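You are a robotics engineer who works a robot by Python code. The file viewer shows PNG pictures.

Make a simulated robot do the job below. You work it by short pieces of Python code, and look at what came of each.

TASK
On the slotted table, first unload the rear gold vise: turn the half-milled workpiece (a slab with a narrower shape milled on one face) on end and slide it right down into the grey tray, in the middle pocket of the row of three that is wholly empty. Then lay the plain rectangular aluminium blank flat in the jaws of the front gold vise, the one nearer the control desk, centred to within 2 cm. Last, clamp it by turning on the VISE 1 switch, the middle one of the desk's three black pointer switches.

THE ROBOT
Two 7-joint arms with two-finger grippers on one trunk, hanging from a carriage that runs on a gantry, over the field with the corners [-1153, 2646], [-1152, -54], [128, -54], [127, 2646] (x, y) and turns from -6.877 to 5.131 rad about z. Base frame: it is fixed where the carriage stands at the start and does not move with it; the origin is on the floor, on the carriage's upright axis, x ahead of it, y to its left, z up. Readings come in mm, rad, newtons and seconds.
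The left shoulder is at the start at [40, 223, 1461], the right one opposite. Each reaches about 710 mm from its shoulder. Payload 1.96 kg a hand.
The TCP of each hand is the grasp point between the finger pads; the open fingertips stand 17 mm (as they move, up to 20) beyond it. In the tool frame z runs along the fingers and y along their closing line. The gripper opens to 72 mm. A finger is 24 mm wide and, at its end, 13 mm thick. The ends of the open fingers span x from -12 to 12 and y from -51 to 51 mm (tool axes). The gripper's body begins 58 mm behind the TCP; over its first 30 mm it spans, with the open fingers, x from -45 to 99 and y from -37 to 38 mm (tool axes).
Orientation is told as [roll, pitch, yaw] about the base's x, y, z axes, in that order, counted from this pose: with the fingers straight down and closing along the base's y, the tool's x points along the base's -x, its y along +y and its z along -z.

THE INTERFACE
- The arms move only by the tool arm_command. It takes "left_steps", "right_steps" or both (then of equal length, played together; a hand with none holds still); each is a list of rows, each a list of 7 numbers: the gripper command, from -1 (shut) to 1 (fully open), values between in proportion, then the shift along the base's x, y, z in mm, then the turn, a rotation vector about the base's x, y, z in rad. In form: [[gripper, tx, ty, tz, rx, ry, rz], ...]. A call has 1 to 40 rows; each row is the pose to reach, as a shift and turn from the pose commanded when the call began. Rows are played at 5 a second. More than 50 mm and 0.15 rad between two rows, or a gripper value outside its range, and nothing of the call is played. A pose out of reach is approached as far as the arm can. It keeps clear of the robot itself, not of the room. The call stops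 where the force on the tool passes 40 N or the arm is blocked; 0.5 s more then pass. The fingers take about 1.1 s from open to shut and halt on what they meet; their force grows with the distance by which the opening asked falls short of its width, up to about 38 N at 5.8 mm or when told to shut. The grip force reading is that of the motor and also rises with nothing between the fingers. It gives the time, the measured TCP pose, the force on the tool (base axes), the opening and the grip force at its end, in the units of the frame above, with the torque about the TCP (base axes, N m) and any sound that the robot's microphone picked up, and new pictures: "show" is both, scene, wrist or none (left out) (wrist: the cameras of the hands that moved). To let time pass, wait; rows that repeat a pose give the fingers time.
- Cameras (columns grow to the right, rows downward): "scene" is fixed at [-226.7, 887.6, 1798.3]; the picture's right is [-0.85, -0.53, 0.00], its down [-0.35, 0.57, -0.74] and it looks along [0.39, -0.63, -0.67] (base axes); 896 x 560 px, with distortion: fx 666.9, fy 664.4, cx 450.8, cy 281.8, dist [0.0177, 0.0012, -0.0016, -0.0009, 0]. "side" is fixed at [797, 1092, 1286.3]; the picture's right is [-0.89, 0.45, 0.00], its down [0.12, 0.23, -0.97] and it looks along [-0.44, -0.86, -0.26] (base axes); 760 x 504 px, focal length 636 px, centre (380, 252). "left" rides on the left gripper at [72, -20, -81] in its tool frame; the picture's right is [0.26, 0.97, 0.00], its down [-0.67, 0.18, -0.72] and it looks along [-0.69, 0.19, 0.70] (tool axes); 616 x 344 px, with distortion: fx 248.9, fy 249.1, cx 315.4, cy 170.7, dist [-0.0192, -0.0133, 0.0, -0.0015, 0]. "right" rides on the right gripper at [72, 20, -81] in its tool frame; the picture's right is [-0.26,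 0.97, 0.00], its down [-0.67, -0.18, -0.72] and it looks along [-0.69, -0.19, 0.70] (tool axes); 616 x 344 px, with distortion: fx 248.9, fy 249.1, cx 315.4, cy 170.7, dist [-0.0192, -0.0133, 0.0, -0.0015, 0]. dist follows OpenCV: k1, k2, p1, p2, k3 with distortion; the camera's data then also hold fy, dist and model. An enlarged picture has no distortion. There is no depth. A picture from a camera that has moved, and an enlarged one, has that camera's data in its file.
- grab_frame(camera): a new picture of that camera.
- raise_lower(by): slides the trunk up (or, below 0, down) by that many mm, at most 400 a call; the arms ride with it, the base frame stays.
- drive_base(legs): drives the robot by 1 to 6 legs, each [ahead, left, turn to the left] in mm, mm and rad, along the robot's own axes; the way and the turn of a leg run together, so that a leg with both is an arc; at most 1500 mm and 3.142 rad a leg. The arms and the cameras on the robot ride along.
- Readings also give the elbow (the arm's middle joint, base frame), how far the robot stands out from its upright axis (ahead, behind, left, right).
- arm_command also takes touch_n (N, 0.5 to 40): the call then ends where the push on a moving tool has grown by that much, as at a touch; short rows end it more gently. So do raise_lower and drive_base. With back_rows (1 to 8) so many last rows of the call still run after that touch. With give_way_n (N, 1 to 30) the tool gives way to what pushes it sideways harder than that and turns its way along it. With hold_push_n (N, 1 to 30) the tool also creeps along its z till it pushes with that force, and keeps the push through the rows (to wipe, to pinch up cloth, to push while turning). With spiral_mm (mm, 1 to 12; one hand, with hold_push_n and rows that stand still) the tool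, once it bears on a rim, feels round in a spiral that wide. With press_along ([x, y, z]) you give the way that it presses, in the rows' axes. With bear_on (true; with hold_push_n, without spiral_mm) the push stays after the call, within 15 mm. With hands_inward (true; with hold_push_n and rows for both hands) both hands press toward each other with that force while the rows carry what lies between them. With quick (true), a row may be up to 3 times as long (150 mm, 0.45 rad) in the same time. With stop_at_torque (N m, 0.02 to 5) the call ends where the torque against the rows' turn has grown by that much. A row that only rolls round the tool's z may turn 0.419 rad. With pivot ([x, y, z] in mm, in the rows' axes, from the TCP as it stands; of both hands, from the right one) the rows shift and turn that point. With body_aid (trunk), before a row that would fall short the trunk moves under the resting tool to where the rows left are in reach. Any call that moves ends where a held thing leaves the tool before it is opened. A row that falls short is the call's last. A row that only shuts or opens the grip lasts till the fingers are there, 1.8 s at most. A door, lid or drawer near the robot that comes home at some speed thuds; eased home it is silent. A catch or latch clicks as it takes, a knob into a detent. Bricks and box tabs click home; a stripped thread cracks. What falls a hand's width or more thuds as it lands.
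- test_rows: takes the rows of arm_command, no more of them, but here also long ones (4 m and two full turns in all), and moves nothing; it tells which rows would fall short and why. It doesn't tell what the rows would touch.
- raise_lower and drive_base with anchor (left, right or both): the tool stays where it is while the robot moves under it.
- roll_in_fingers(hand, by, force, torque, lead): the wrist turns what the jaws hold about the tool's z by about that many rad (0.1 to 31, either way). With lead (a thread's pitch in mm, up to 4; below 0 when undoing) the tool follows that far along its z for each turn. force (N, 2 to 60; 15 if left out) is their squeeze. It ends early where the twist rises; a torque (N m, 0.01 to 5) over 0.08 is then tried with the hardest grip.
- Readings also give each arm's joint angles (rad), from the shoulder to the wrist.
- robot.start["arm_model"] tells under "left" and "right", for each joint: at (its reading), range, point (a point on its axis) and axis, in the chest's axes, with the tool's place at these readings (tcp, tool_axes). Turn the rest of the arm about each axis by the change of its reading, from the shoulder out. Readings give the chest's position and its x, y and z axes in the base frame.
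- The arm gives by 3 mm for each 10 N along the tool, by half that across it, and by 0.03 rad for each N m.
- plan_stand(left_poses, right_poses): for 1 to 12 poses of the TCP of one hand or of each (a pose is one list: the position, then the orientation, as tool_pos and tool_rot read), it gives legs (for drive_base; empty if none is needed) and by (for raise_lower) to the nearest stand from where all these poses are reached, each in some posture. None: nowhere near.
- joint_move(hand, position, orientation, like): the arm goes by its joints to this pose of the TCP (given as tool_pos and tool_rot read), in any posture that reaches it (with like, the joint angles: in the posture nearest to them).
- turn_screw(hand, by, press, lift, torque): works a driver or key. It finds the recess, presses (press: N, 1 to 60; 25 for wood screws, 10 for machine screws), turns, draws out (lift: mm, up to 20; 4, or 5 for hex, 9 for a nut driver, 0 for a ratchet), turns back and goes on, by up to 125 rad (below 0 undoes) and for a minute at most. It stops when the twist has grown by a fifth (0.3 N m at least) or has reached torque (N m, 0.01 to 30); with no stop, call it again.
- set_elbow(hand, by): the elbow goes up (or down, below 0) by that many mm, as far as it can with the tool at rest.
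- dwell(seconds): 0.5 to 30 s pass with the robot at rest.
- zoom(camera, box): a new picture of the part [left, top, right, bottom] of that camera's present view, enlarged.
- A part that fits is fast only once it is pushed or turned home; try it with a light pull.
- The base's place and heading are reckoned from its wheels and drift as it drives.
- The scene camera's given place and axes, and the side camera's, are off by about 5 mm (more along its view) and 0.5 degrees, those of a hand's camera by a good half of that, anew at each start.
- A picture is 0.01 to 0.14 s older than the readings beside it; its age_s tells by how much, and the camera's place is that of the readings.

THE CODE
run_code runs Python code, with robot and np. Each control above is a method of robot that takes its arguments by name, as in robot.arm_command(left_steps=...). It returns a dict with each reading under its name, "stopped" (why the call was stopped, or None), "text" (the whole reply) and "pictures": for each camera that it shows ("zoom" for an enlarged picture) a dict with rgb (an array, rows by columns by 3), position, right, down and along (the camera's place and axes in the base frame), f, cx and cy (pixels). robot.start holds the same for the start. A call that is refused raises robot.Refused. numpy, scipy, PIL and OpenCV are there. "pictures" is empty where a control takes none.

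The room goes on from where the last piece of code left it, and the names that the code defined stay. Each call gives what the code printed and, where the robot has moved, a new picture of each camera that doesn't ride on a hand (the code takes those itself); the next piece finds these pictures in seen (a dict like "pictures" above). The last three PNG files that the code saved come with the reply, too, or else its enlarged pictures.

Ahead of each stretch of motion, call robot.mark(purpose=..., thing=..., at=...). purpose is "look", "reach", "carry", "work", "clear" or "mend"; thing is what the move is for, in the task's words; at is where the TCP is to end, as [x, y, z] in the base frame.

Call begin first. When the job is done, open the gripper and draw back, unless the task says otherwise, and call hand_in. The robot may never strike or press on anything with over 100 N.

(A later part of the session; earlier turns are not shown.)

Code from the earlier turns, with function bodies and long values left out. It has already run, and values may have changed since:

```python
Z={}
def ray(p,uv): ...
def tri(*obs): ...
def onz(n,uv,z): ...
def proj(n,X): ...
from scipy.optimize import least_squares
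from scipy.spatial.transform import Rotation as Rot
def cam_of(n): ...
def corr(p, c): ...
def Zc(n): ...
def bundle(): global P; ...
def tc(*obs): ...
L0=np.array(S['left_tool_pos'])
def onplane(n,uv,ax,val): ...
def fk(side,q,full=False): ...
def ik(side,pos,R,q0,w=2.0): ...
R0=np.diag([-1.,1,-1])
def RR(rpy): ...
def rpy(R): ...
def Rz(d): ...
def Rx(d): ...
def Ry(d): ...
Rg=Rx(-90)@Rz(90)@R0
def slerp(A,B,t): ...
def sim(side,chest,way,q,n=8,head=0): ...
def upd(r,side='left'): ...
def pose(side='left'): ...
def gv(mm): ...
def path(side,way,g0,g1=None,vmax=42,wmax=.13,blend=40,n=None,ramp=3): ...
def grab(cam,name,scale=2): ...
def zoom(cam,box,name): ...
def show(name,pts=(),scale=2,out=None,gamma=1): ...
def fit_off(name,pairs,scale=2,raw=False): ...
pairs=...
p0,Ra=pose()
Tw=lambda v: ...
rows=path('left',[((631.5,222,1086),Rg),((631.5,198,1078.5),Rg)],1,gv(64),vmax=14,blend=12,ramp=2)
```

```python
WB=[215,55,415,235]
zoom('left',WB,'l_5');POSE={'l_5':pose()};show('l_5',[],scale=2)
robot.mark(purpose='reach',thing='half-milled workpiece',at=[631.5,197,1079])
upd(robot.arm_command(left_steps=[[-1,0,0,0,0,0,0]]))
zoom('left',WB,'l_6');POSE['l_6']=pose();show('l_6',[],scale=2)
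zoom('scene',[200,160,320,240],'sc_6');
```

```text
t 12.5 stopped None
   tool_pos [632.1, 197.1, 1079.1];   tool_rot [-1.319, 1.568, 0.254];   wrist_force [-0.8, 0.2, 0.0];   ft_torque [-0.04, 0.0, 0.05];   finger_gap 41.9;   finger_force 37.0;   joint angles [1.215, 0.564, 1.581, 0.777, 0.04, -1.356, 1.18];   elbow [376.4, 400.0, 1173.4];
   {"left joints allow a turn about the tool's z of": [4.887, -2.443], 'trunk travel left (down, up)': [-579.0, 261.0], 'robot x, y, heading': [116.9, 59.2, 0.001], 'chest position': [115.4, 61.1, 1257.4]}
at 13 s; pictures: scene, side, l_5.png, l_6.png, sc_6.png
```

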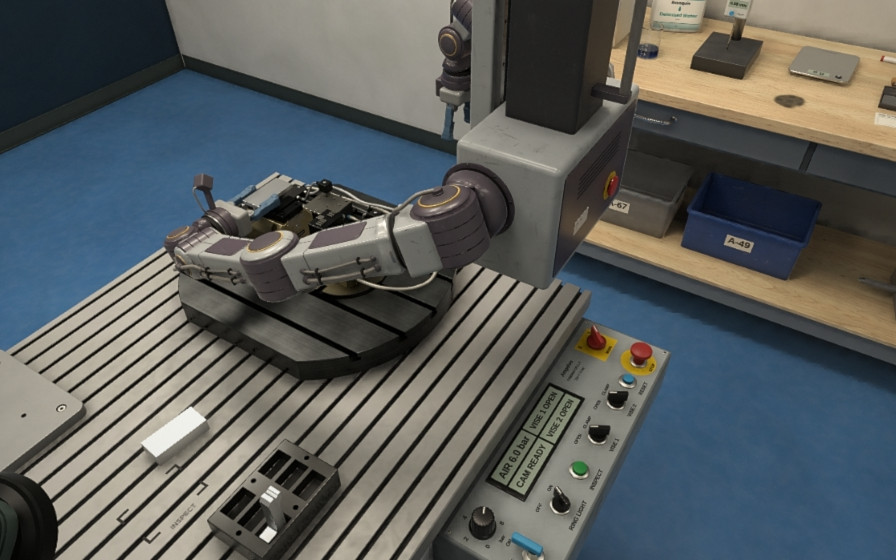

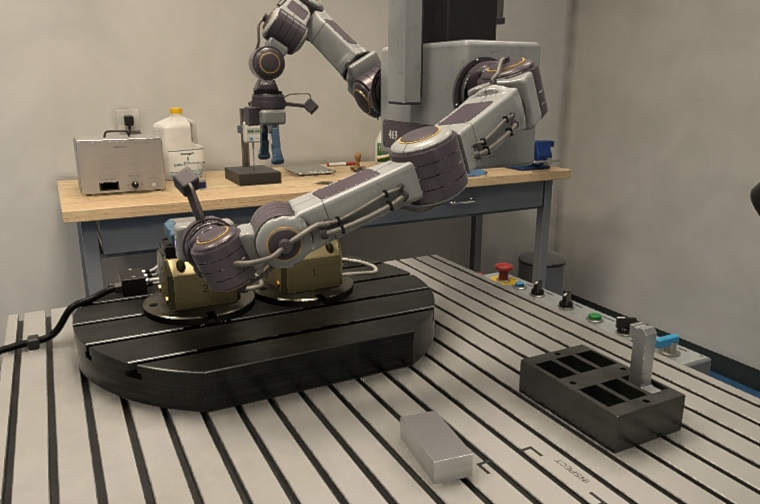

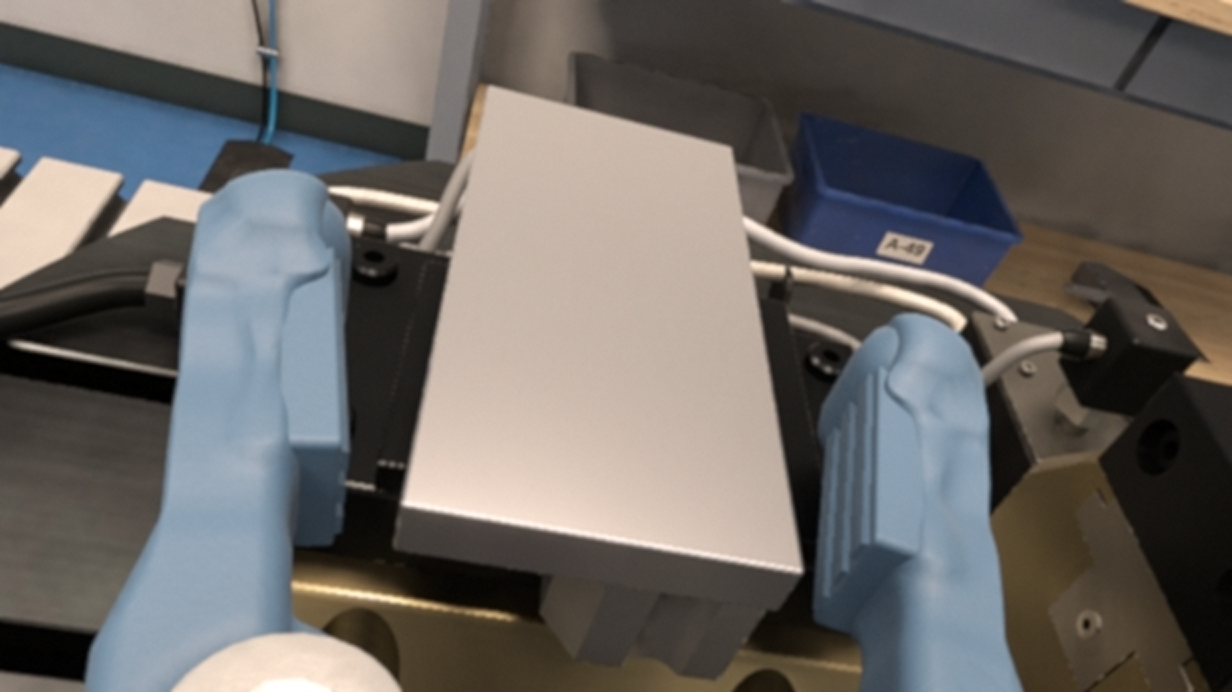

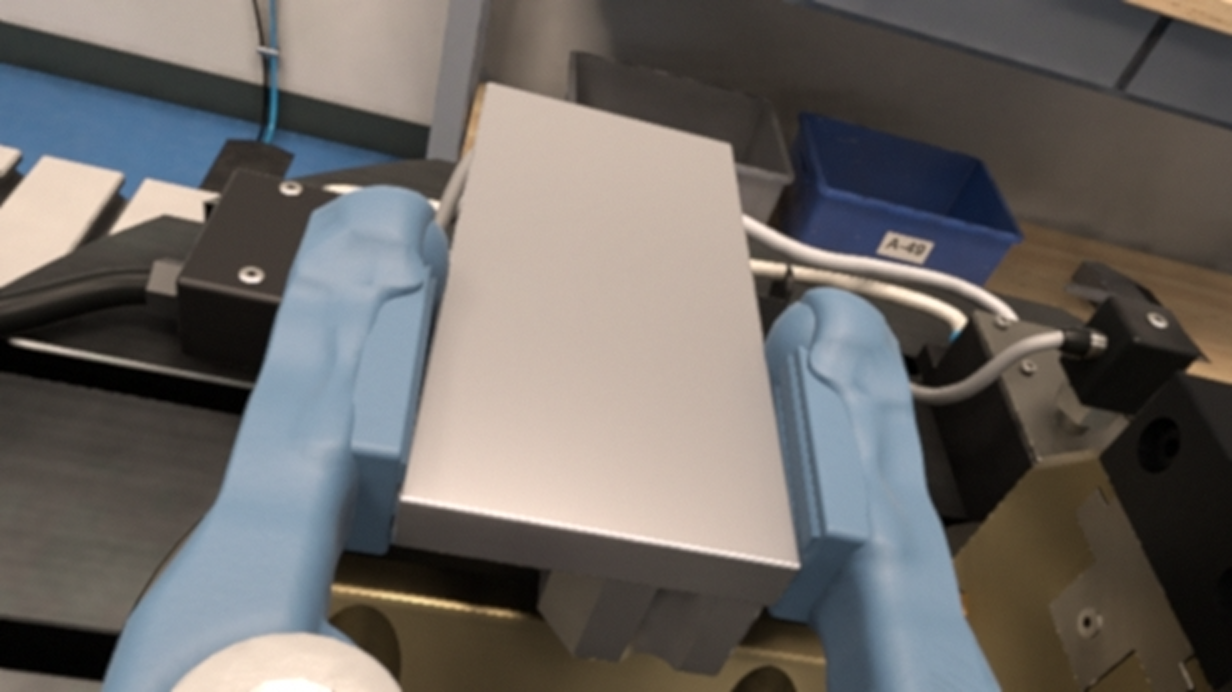

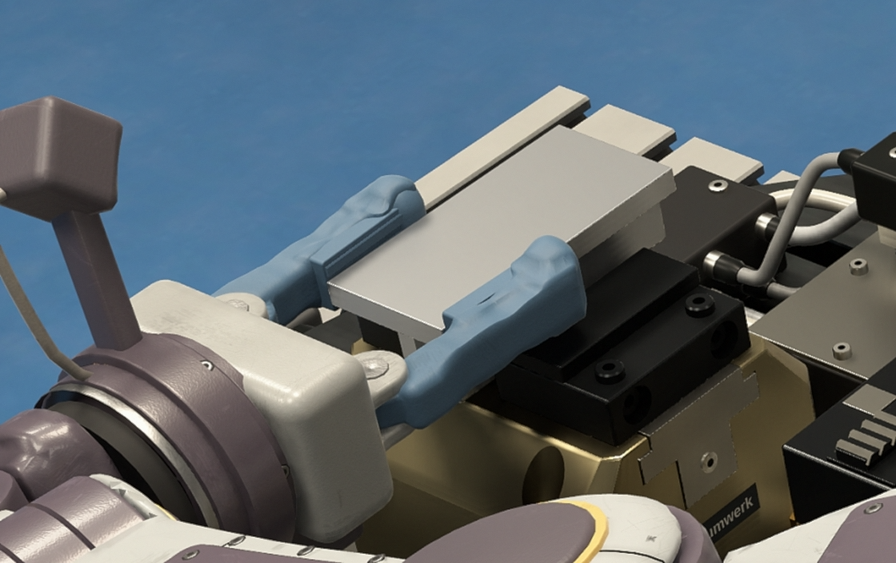

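```python
p0,Ra=pose()
rows=path('left',[(p0+[0,0,60],Ra),((256,550,1095),R0),((246,559.6,1030),R0)],-1,-1,vmax=36,wmax=.125,blend=32,ramp=4)
print(len(rows));print(np.array(rows)[[0,1,2,3,4,5,-5,-4,-3,-2,-1],1:4]+p0)
t=robot.test_rows(left_steps=rows)['text'];print(t)
if t.startswith('every row'):
    robot.mark(purpose='carry',thing='half-milled workpiece',at=[246,559.6,990])
    upd(robot.arm_command(left_steps=rows))
    zoom('left',WB,'l_7');POSE['l_7']=pose();show('l_7',[],scale=2)
    zoom('scene',[240,410,350,510],'sc_7');zoom('side',[530,290,660,390],'si_7')
```

```text
25
[[ 632.1  197.1 1083.4]
 [ 632.1  197.1 1096.5]
 [ 631.1  198.  1116.5]
 [ 623.2  205.5 1133.2]
 [ 604.5  223.  1135.9]
 [ 582.9  243.3 1133.3]
 [ 261.5  544.9 1088.4]
 [ 252.1  553.7 1067.8]
 [ 248.6  557.1 1047. ]
 [ 246.7  559.  1034.2]
 [ 246.   559.6 1030. ]]
every row is in reach
t 18.2 stopped None
   tool_pos [246.0, 560.5, 1029.3];   tool_rot [0.002, 0.005, 0.005];   wrist_force [0.0, 0.9, -1.2];   ft_torque [0.04, 0.04, 0.03];   finger_gap 41.9;   finger_force 36.8;   joint angles [2.611, 0.492, -1.257, 2.18, -0.379, -0.318, -1.148];   elbow [273.8, 431.2, 1438.5];
   {"left joints allow a turn about the tool's z of": [1.92, -4.189], 'trunk travel left (down, up)': [-579.0, 261.0], 'robot x, y, heading': [116.9, 59.2, 0.001], 'chest position': [115.4, 61.1, 1257.2]}
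at 18 s; pictures: scene, side, l_7.png, sc_7.png, si_7.png
```

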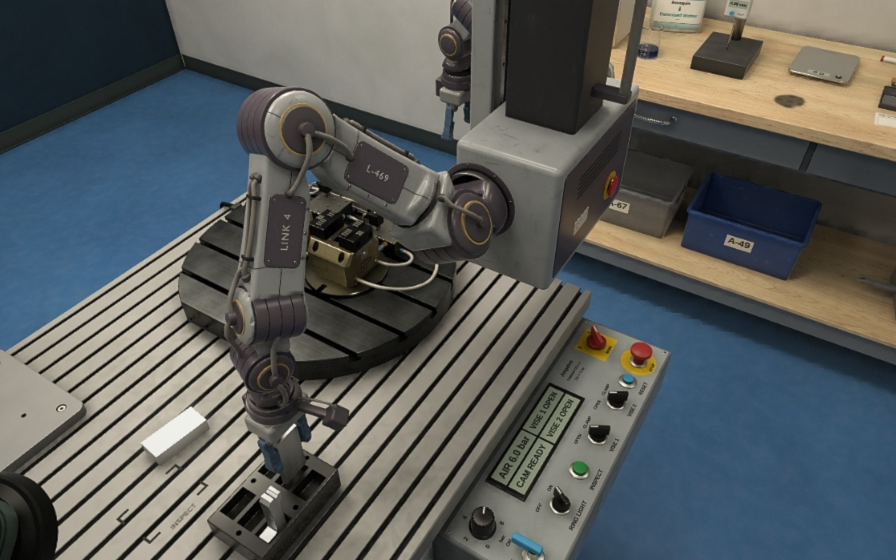

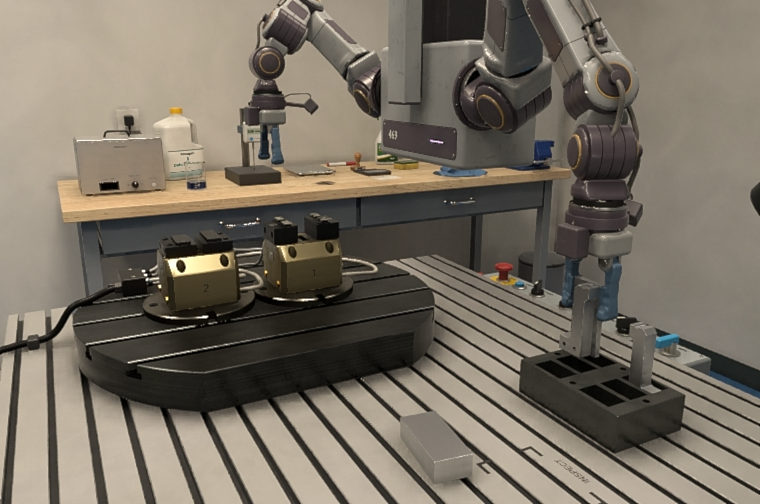

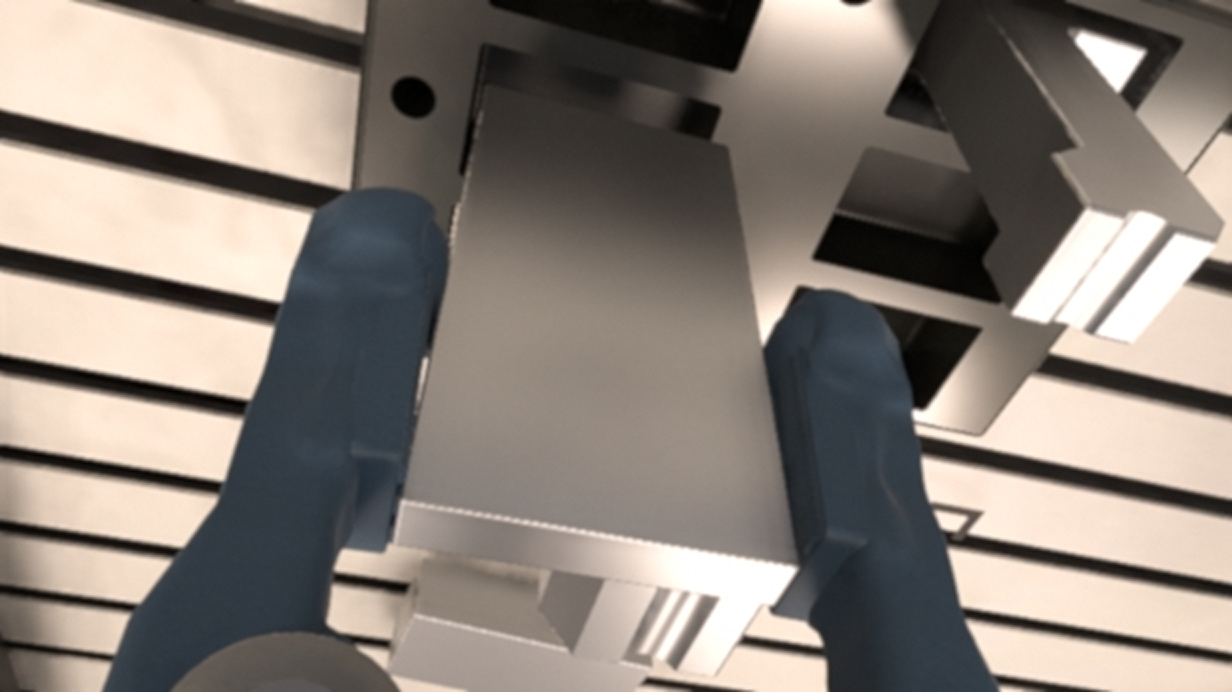

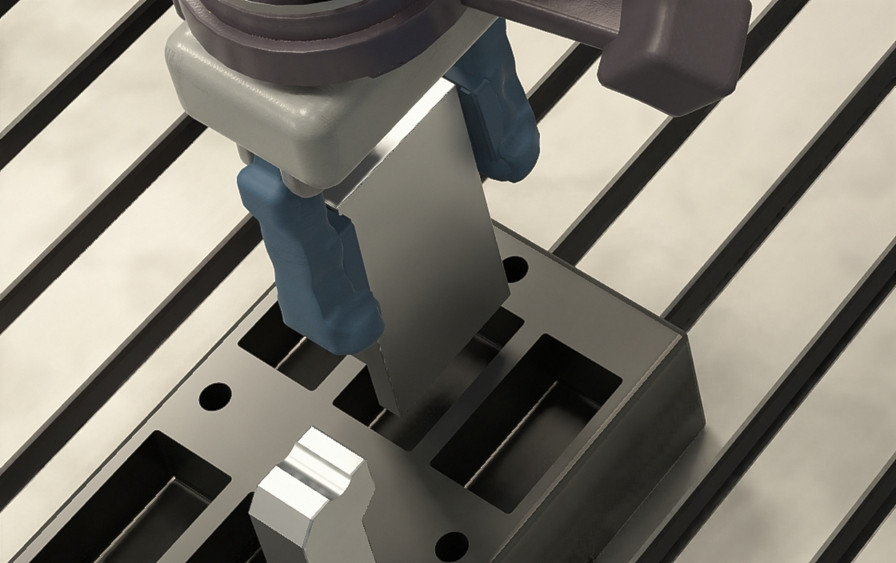

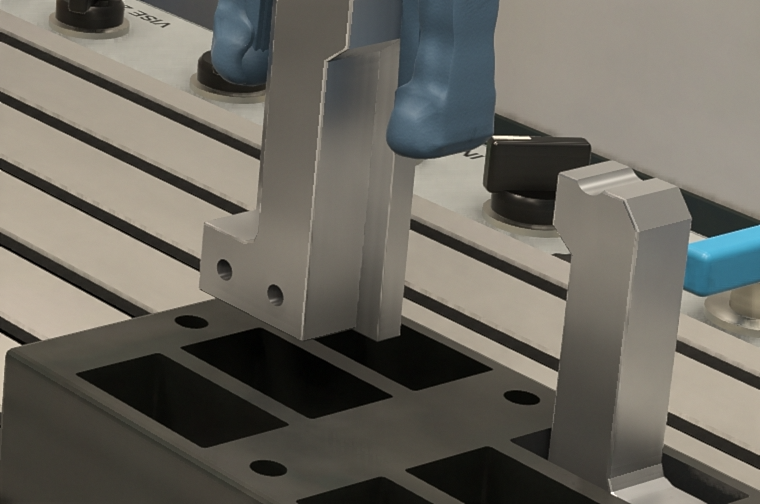

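```python
print('B',tc(('sc_7',(399,417)),('si_7',(400,335))))
for n,a,b in [('p2b',(526,320),(261,327)),('p2c',(408,452),(394,397)),('p2d',(331,402),(311,419))]: print(n,tc(('sc_7',a),('si_7',b)))
print('p2a',onplane('si_7',(180,348),2,946.5))
W,Lw,T=41.6,89.3,24.4
M=[('sc_7',(399,417),(-T/2,W/2,0)),('si_7',(400,335),(-T/2,W/2,0)),('sc_7',(510,293),(-T/2,-W/2,0)),('si_7',(377,341),(-T/2+6.8,W/2,0)),('sc_7',(455,82),(-T/2,-W/2,Lw)),('sc_7',(338,205),(-T/2,W/2,Lw))]
s=least_squares(lambda x:np.concatenate([proj(Zc(n),x[:3]+Rot.from_rotvec(x[3:]).apply(m))-uv for n,uv,m in M]),[256,560,963,0,0,0])
print('bottom centre',s.x[:3],np.degrees(s.x[3:]),s.fun)
print('foot',onplane('si_7',(199,289),2,s.x[2]+1),onplane('si_7',(301,340),2,s.x[2]+1),onplane('si_7',(355,327),2,s.x[2]+1))
# hand camera
off,e=fit_off('l_7',[(P['H1'],(413,97)),(np.array([242.5,537.1,946.5]),(484,43)),(np.array([242.4,582.1,946.5]),(722,105)),(P['T3'],(981,435)),(np.array([213.8,612.4,1012.3]),(1088,208)),(np.array([230.9,630,1012.3]),(1132,343))]);print('off',off,e)
M2=[((487,85),(-T/2,-W/2,0)),((727,146),(-T/2,W/2,0)),((798,567),(-T/2,W/2,Lw)),((401,499),(-T/2,-W/2,Lw))]
s2=least_squares(lambda x:np.concatenate([proj(Zc('l_7'),off+x[:3]+Rot.from_rotvec(x[3:]).apply(m))-np.array(uv)/2 for uv,m in M2]),[256,560,963,0,0,0])
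print('hand cam',s2.x[:3],np.degrees(s2.x[3:]),s2.fun)
```

```text
B (array([242.7, 581.7, 962.4]), array([0.1, 0.1]))
p2b (array([242.7, 537.3, 946.5]), array([0.2, 0.2]))
p2c (array([242.9, 582.1, 946.5]), array([0., 0.]))
p2d (array([269.2, 581.9, 946.7]), array([0.1, 0.1]))
p2a [269.4 537.9 946.5]
bottom centre [255.1 560.8 961.9] [0.8 0.3 0.7] [ 0.8 -0.3 -1.3 -0.2 -0.8  1.2  0.7 -0.4  0.6 -0.6 -0.6  0.6]
foot [267.4 540.7 962.9] [266.5 574.1 962.9] [249.7 574.4 962.9]
off [ 2.  -1.3  0.4] 2.7991920569720605
hand cam [254.6 560.4 962. ] [0.1 0.3 0.5] [-0.2 -0.2  0.2  0.2 -0.  -0.2  0.   0.1]
at 18 s; pictures: none, as the robot has not moved
```

```python
robot.mark(purpose='carry',thing='half-milled workpiece',at=[246.8,559.8,990])
rv=[-.0035,-.005,-.009]
rows=[[-1,.8*min(1,d/8),-.7*min(1,d/8),-d]+[a*min(1,d/8) for a in rv] for d in (4,9,13,16,19,23,28,33,37,39.5,41.5,43)]
upd(robot.arm_command(left_steps=rows,touch_n=7))
zoom('left',WB,'l_8');POSE['l_8']=pose();show('l_8',[],scale=2)
zoom('scene',[240,410,350,510],'sc_8');zoom('side',[530,290,660,390],'si_8');
```

```text
t 20.0 stopped stopped in row 7 (left hand): the force on the tool changed by as much as was asked; the commanded pose now lies on the row's line, as far along as the tool got
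   tool_pos [246.9, 560.3, 1013.4];   tool_rot [-0.002, -0.007, -0.003];   wrist_force [-0.8, 0.2, -1.3];   ft_torque [-0.01, 0.04, 0.0];   finger_gap 41.9;   finger_force 36.9;   joint angles [2.583, 0.546, -1.223, 2.162, -0.377, -0.272, -1.155];   elbow [275.1, 442.9, 1428.2];
   {"left joints allow a turn about the tool's z of": [1.92, -4.189], 'trunk travel left (down, up)': [-579.0, 261.0], 'robot x, y, heading': [117.0, 59.3, 0.001], 'chest position': [115.4, 61.2, 1257.0], 'stopped in row 7 (left hand)': "the force on the tool changed by as much as was asked; the commanded pose now lies on the row's line, as far along as the tool got"}
at 20 s; pictures: scene, side, l_8.png, sc_8.png, si_8.png
```

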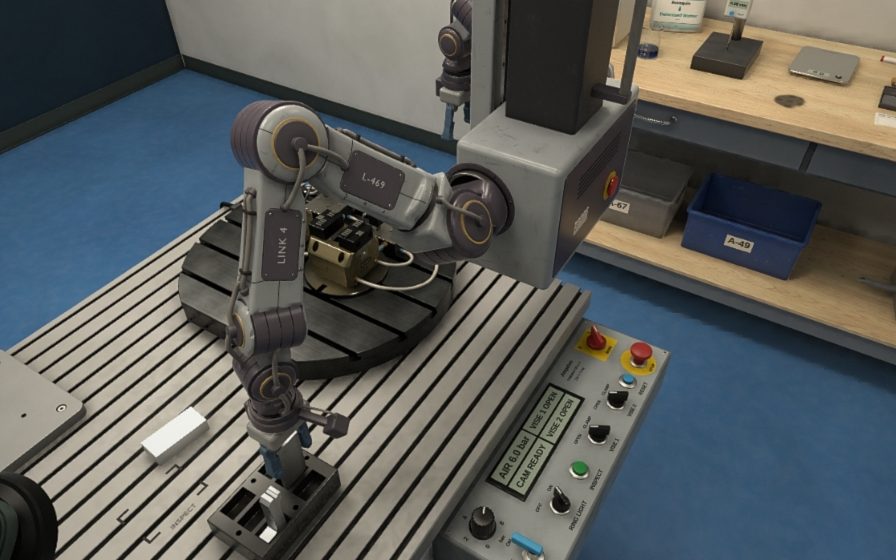

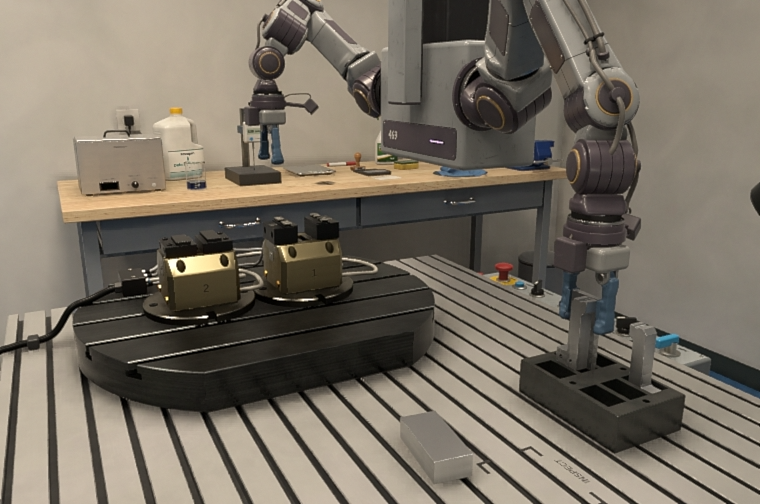

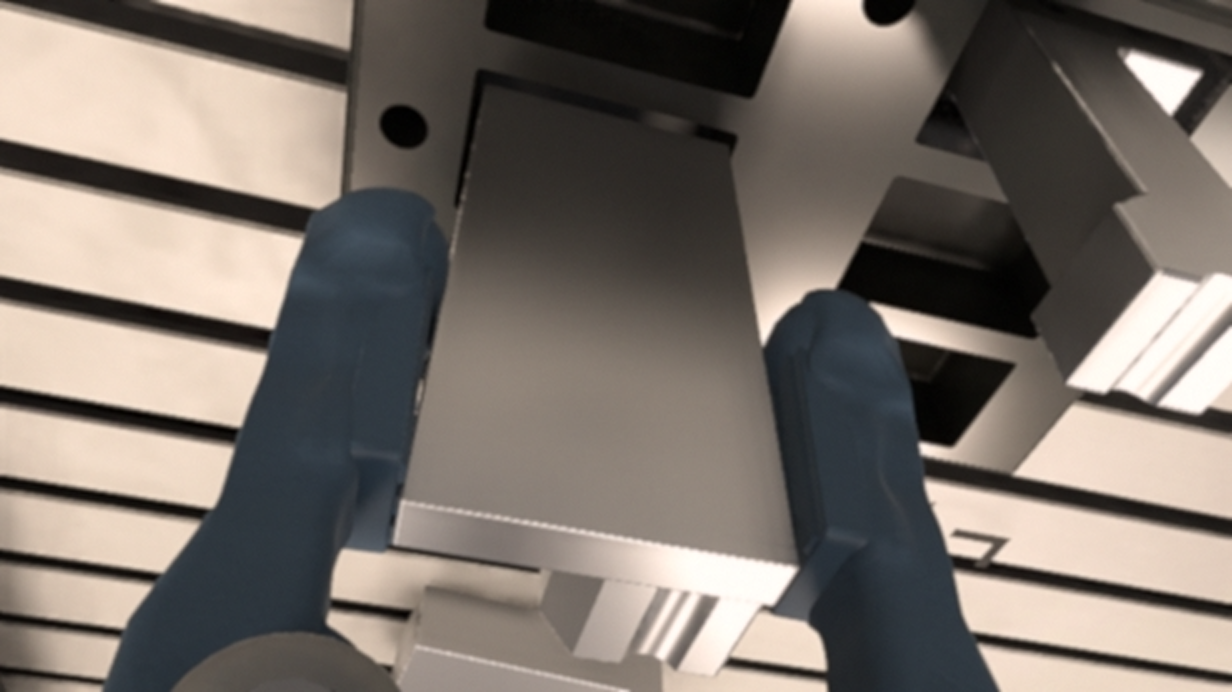

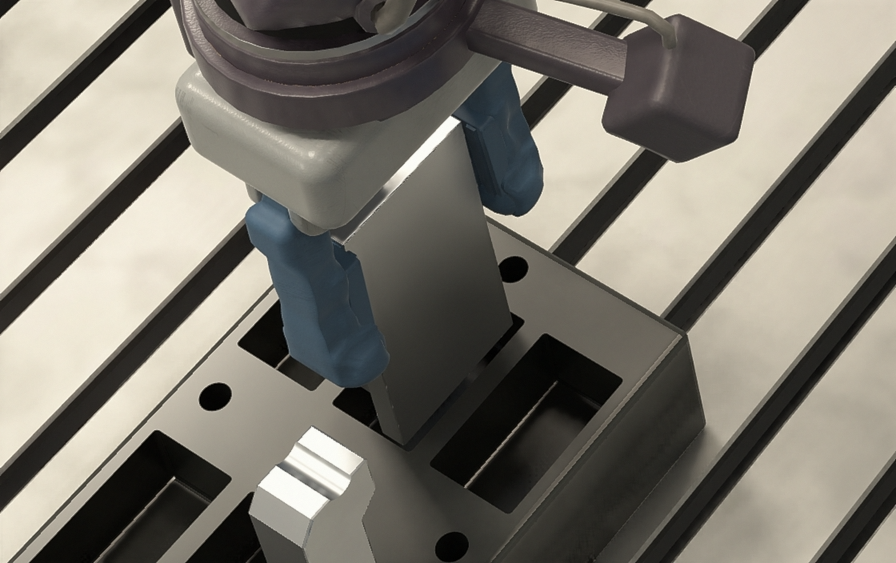

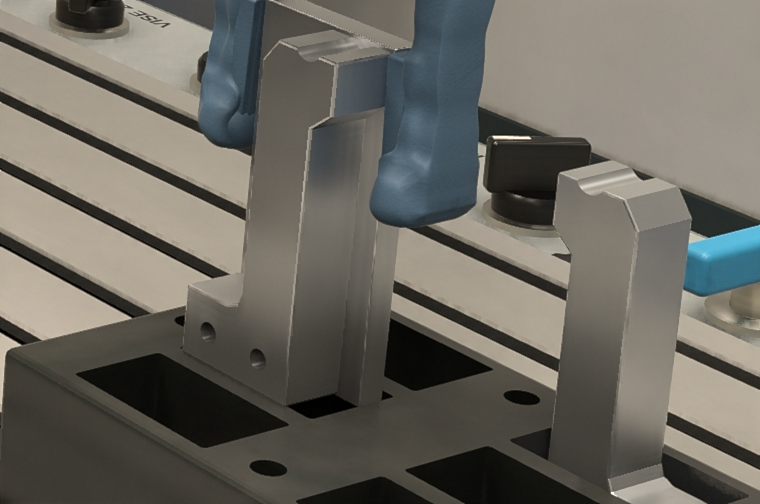

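```python
zoom('scene',[272,440,318,496],'sc_9');show('sc_9',[],scale=2,gamma=.6)
zoom('side',[552,348,607,380],'si_9');show('si_9',[],scale=2,gamma=.6)
zoom('left',[268,62,362,110],'l_9');show('l_9',[],scale=2,gamma=.6)
```

```text
at 20 s; pictures: sc_9.png, si_9.png, l_9.png
```

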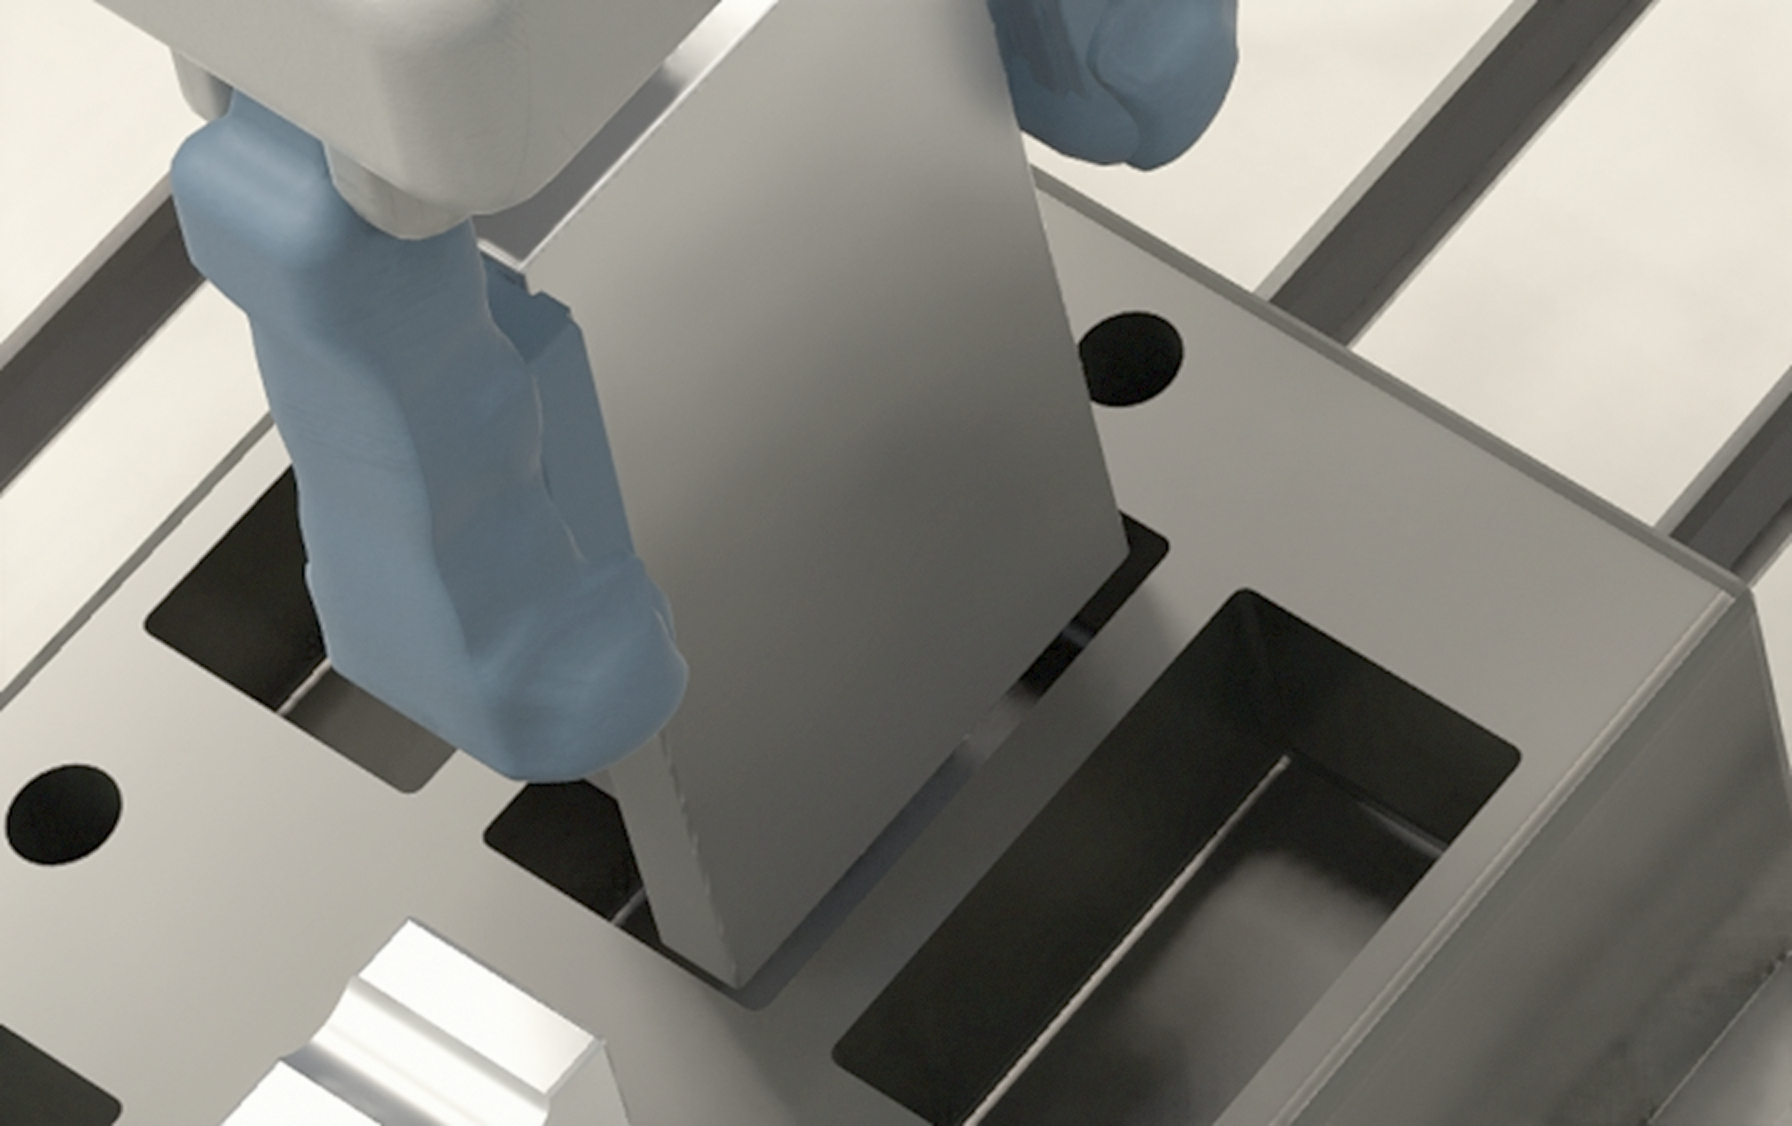

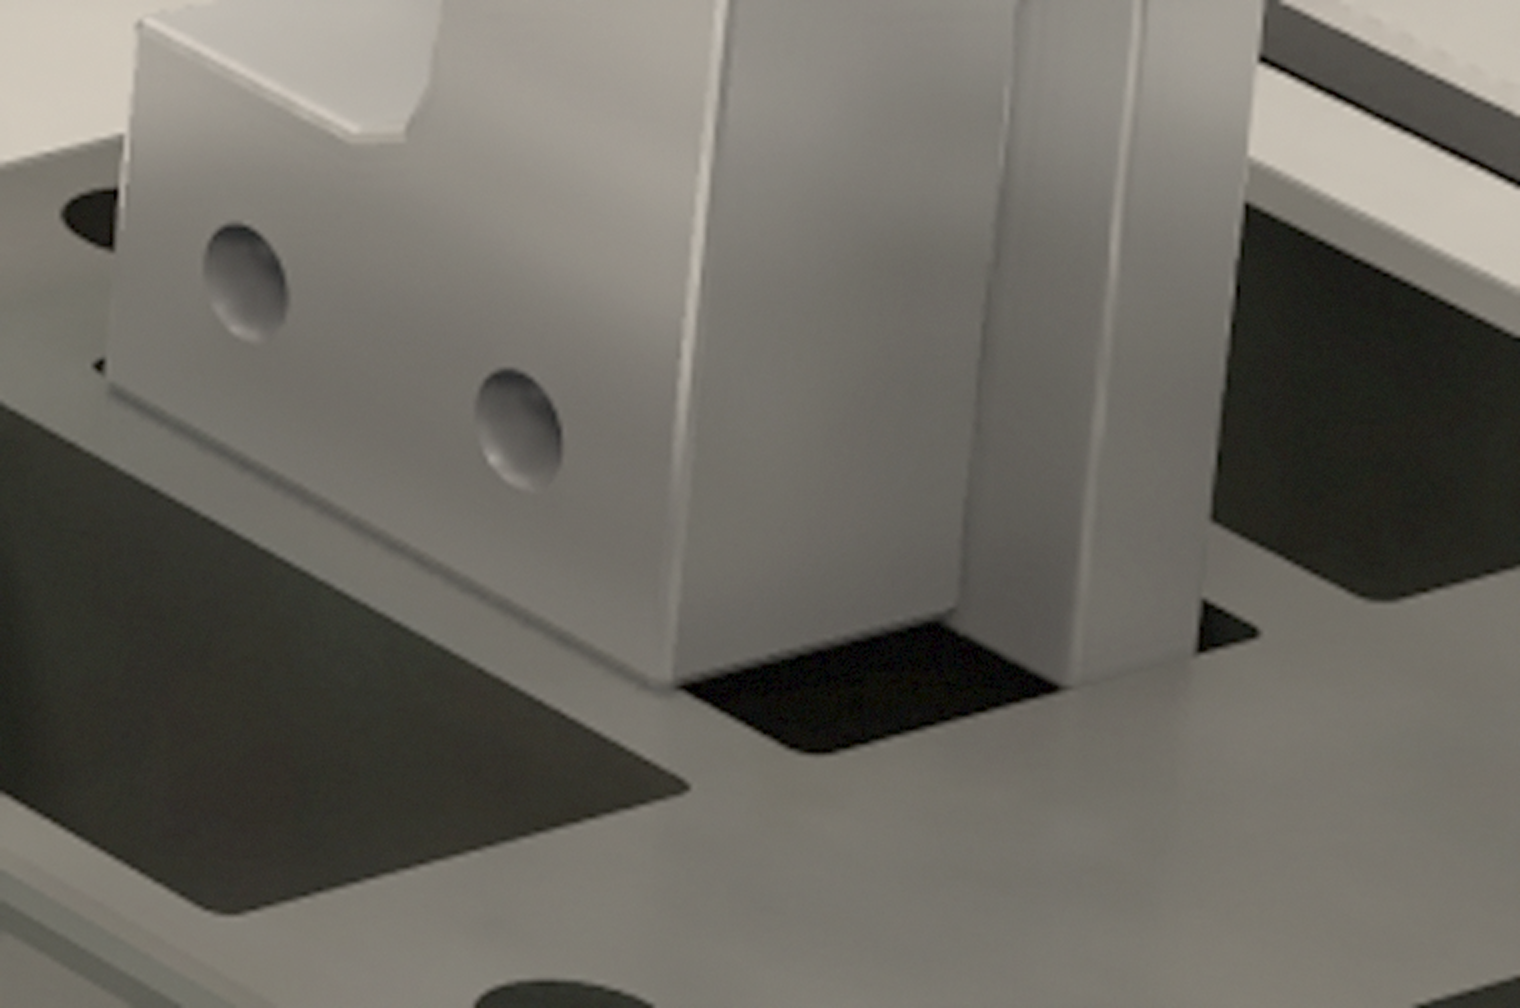

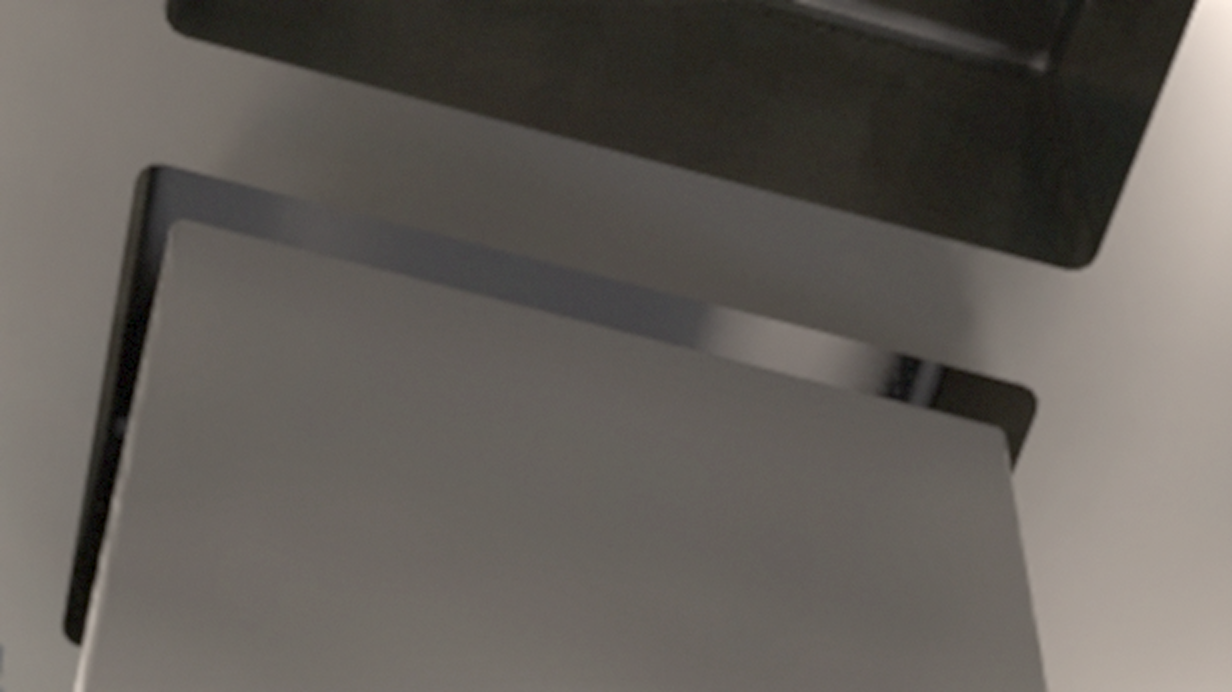

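```python
for uv in [(1130,553),(739,991),(1172,546),(758,1015)]: print(onplane('sc_9',np.array(uv)/2,2,946.5))
robot.mark(purpose='carry',thing='half-milled workpiece',at=[245.6,559.7,990])
rows=[[-1,-1.3,-.6,.5,0,.003,0]]+[[-1,-1.3,-.6,-d,0,.003,0] for d in (.3,2.5,6,10.5,15,19,22,24,26,27.5)]
upd(robot.arm_command(left_steps=rows,touch_n=7))
zoom('left',WB,'l_10');POSE['l_10']=pose();show('l_10',[],scale=2)
zoom('scene',[240,410,350,510],'sc_10');zoom('side',[530,290,660,390],'si_10');
```

```text
[244.9 539.7 946.5]
[244.9 581.3 946.5]
[242.7 537.6 946.5]
[242.5 582.  946.5]
t 22.4 stopped stopped in row 10 (left hand): the force on the tool changed by as much as was asked; the commanded pose now lies on the row's line, as far along as the tool got
   tool_pos [243.0, 560.1, 992.1];   tool_rot [-0.002, -0.007, -0.003];   wrist_force [1.3, -0.4, 0.2];   ft_torque [-0.02, 0.04, 0.0];   finger_gap 41.9;   finger_force 36.7;   joint angles [2.541, 0.616, -1.185, 2.143, -0.365, -0.211, -1.162];   elbow [276.0, 457.6, 1413.9];
   {"left joints allow a turn about the tool's z of": [1.92, -4.189], 'trunk travel left (down, up)': [-579.0, 261.0], 'robot x, y, heading': [116.9, 59.2, 0.001], 'chest position': [115.5, 61.1, 1257.1], 'stopped in row 10 (left hand)': "the force on the tool changed by as much as was asked; the commanded pose now lies on the row's line, as far along as the tool got"}
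at 22 s; pictures: scene, side, l_10.png, sc_10.png, si_10.png
```

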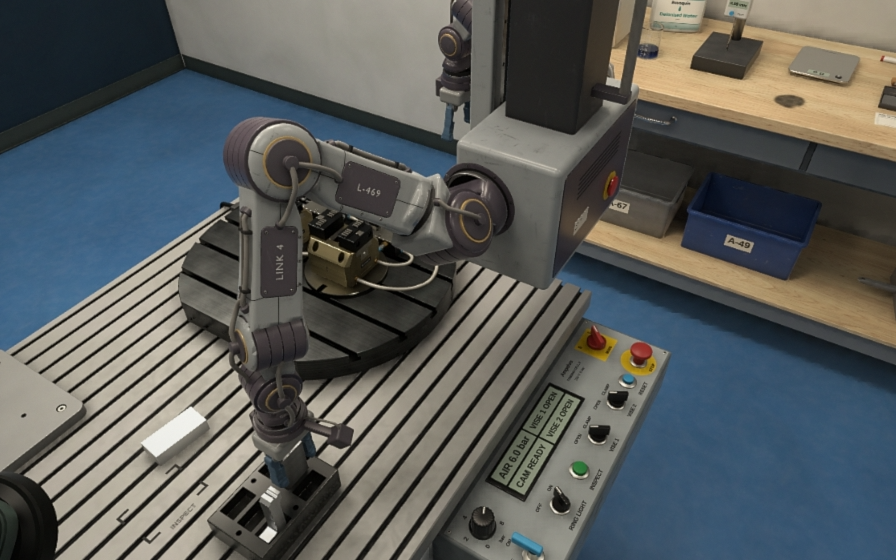

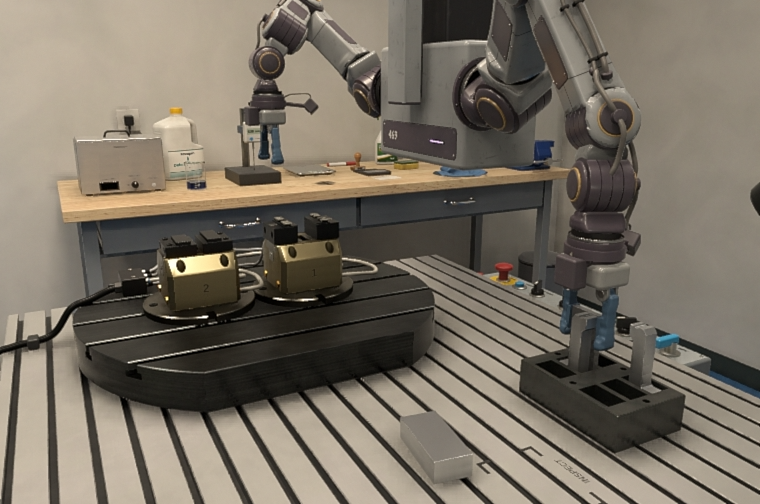

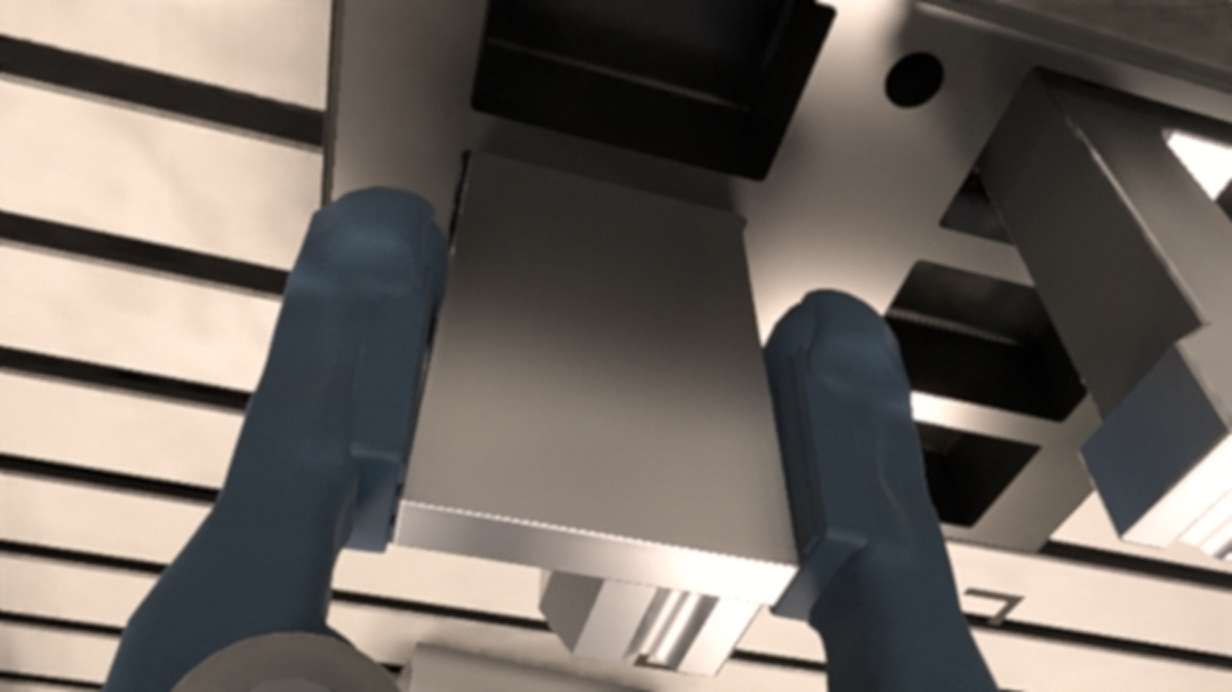

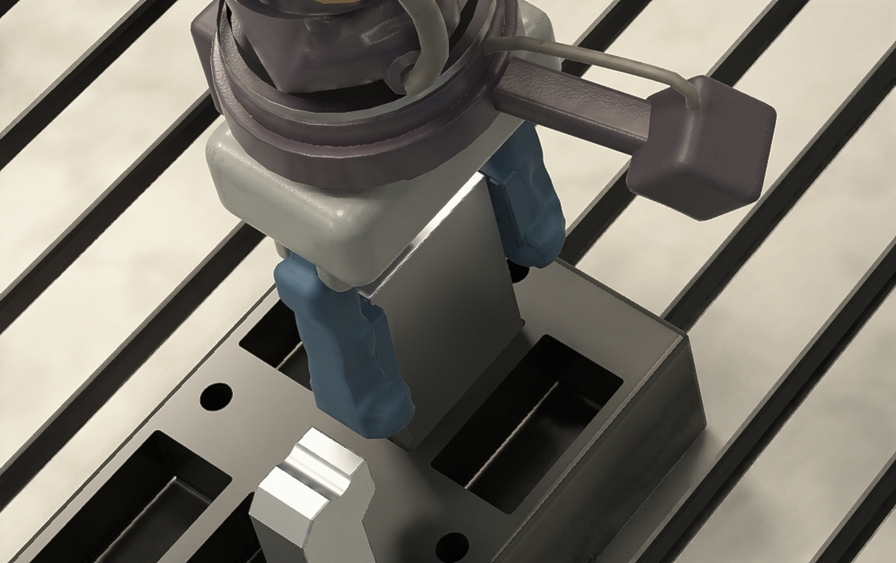

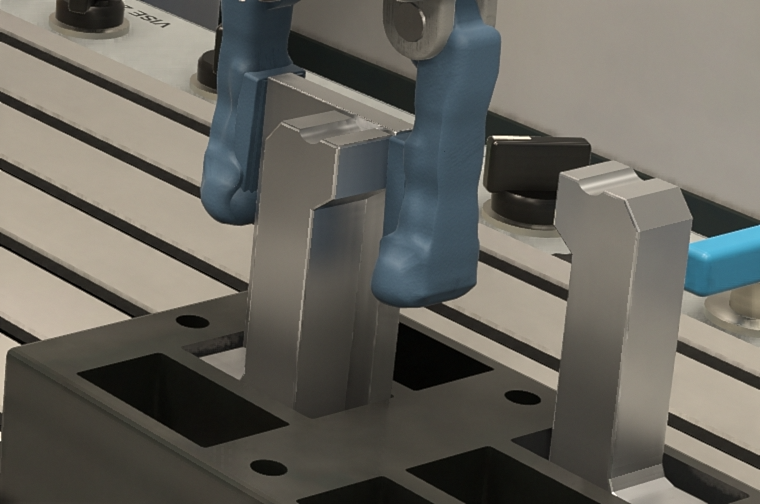

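```python
print(tc(('sc_10',(481,172)),('si_10',(291,72))),onplane('sc_10',(369,298),1,581.3),onplane('si_10',(334,146),0,266.3))
print('fin',tc(('sc_10',(312,428)),('si_10',(562,172))),tc(('sc_10',(364,458)),('si_10',(612,160))))
print('H1',onplane('si_10',(193,322),2,946.5),onplane('si_7',(191,322),2,946.5))
print('floor',onplane('sc_9',np.array((1286,760))/2,0,235.6),onplane('sc_9',np.array((1286,760))/2,1,538),onplane('sc_9',np.array((1243,585))/2,2,946.5))
```

```text
(array([ 242.4,  539.3, 1014.8]), array([0.3, 0.3])) [ 240.4  581.3 1016.8] [ 266.3  578.6 1013.2]
fin (array([ 230.5,  612.7, 1012.3]), array([0.2, 0.2])) (array([ 214.5,  612.3, 1012.4]), array([0., 0.]))
H1 [255.9 527.6 946.5] [256.3 527.4 946.5]
floor [235.6 537.9 924.5] [235.5 538.  924.7] [236.1 537.4 946.5]
at 22 s; pictures: none, as the robot has not moved
```

```python
print('tip',onplane('si_10',(415,305),1,587),onplane('si_10',(236,224),1,534),'grip top',onplane('si_j',(298,163),1,194.5))
robot.mark(purpose='clear',thing='half-milled workpiece',at=[243,560,1060])
upd(robot.arm_command(left_steps=[[gv(57),0,0,0,0,0,0]]))
bc=np.mean([P[k] for k in('ba','bb','bc','bd')],0);dv=P['bc']+P['bd']-P['ba']-P['bb'];byaw=np.degrees(np.arctan2(dv[1],dv[0]));print(bc,byaw)
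p0,Ra=pose();Rb=Rz(byaw)@R0
rows=path('left',[(p0+[0,0,80],Ra),((350,572,1062),Rz(30)@R0),((470,588,1000),Rb),((477.5,589.5,962),Rb)],gv(57),gv(64),vmax=38,wmax=.13,blend=28,ramp=3)
print(len(rows));print(np.c_[np.array(rows)[:,1:4]+p0,np.degrees(np.array(rows)[:,6])])
robot.mark(purpose='reach',thing='aluminium blank',at=[477.5,589.5,929])
upd(robot.arm_command(left_steps=rows))
grab('left','l_11');zoom('side',[530,290,660,390],'si_11');zoom('side',[370,360,510,490],'si_12');
```

```text
tip [244.5 587.  972.5] [250.5 534.  974.3] grip top [ 488.   194.5 1072.9]
t 23.2 stopped None
   tool_pos [242.9, 560.1, 992.0];   tool_rot [-0.002, -0.007, -0.003];   wrist_force [0.1, -0.4, 0.4];   ft_torque [-0.03, 0.02, 0.01];   finger_gap 57.0;   finger_force 0.1;   joint angles [2.541, 0.616, -1.183, 2.143, -0.365, -0.211, -1.162];   elbow [277.4, 456.5, 1412.1];
   {"left joints allow a turn about the tool's z of": [1.92, -4.189], 'trunk travel left (down, up)': [-579.0, 261.0], 'robot x, y, heading': [116.9, 59.2, 0.001], 'chest position': [115.4, 61.1, 1257.2]}
[476.4 589.9 926.3] 82.61776557981719
18
[[ 242.9  560.1  998.    -0. ]
 [ 242.9  560.1 1016.1   -0. ]
 [ 243.1  560.1 1045.9    0. ]
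 [ 252.5  561.2 1067.5    2.7]
 [ 275.1  563.7 1069.     9.1]
 [ 300.2  566.5 1066.7   16.1]
 [ 325.3  569.3 1064.3   23.2]
 [ 348.4  571.9 1060.6   30.3]
 [ 366.4  574.2 1053.5   37.4]
 [ 382.5  576.3 1045.2   44.4]
 [ 398.6  578.5 1036.9   51.5]
 [ 414.8  580.6 1028.5   58.6]
 [ 430.9  582.8 1020.2   65.6]
 [ 447.   584.9 1011.9   72.7]
 [ 462.6  587.  1002.    79.4]
 [ 472.5  588.5  984.5   82.5]
 [ 476.3  589.3  967.9   82.8]
 [ 477.5  589.5  962.    82.8]]
t 27.4 stopped None
   tool_pos [480.1, 588.7, 963.1];   tool_rot [0.008, 0.008, 1.441];   wrist_force [0.0, -0.7, -0.4];   ft_torque [-0.01, -0.03, 0.01];   finger_gap 62.6;   finger_force 0.1;   joint angles [2.087, 0.689, -0.337, 1.278, 0.014, -0.695, 0.674];   elbow [338.6, 457.8, 1328.3];
   {"left joints allow a turn about the tool's z of": [4.712, -3.142], 'trunk travel left (down, up)': [-579.0, 261.0], 'robot x, y, heading': [116.9, 59.2, 0.001], 'chest position': [115.4, 61.1, 1257.2]}
at 27 s; pictures: scene, side, l_11.png, si_11.png, si_12.png
```

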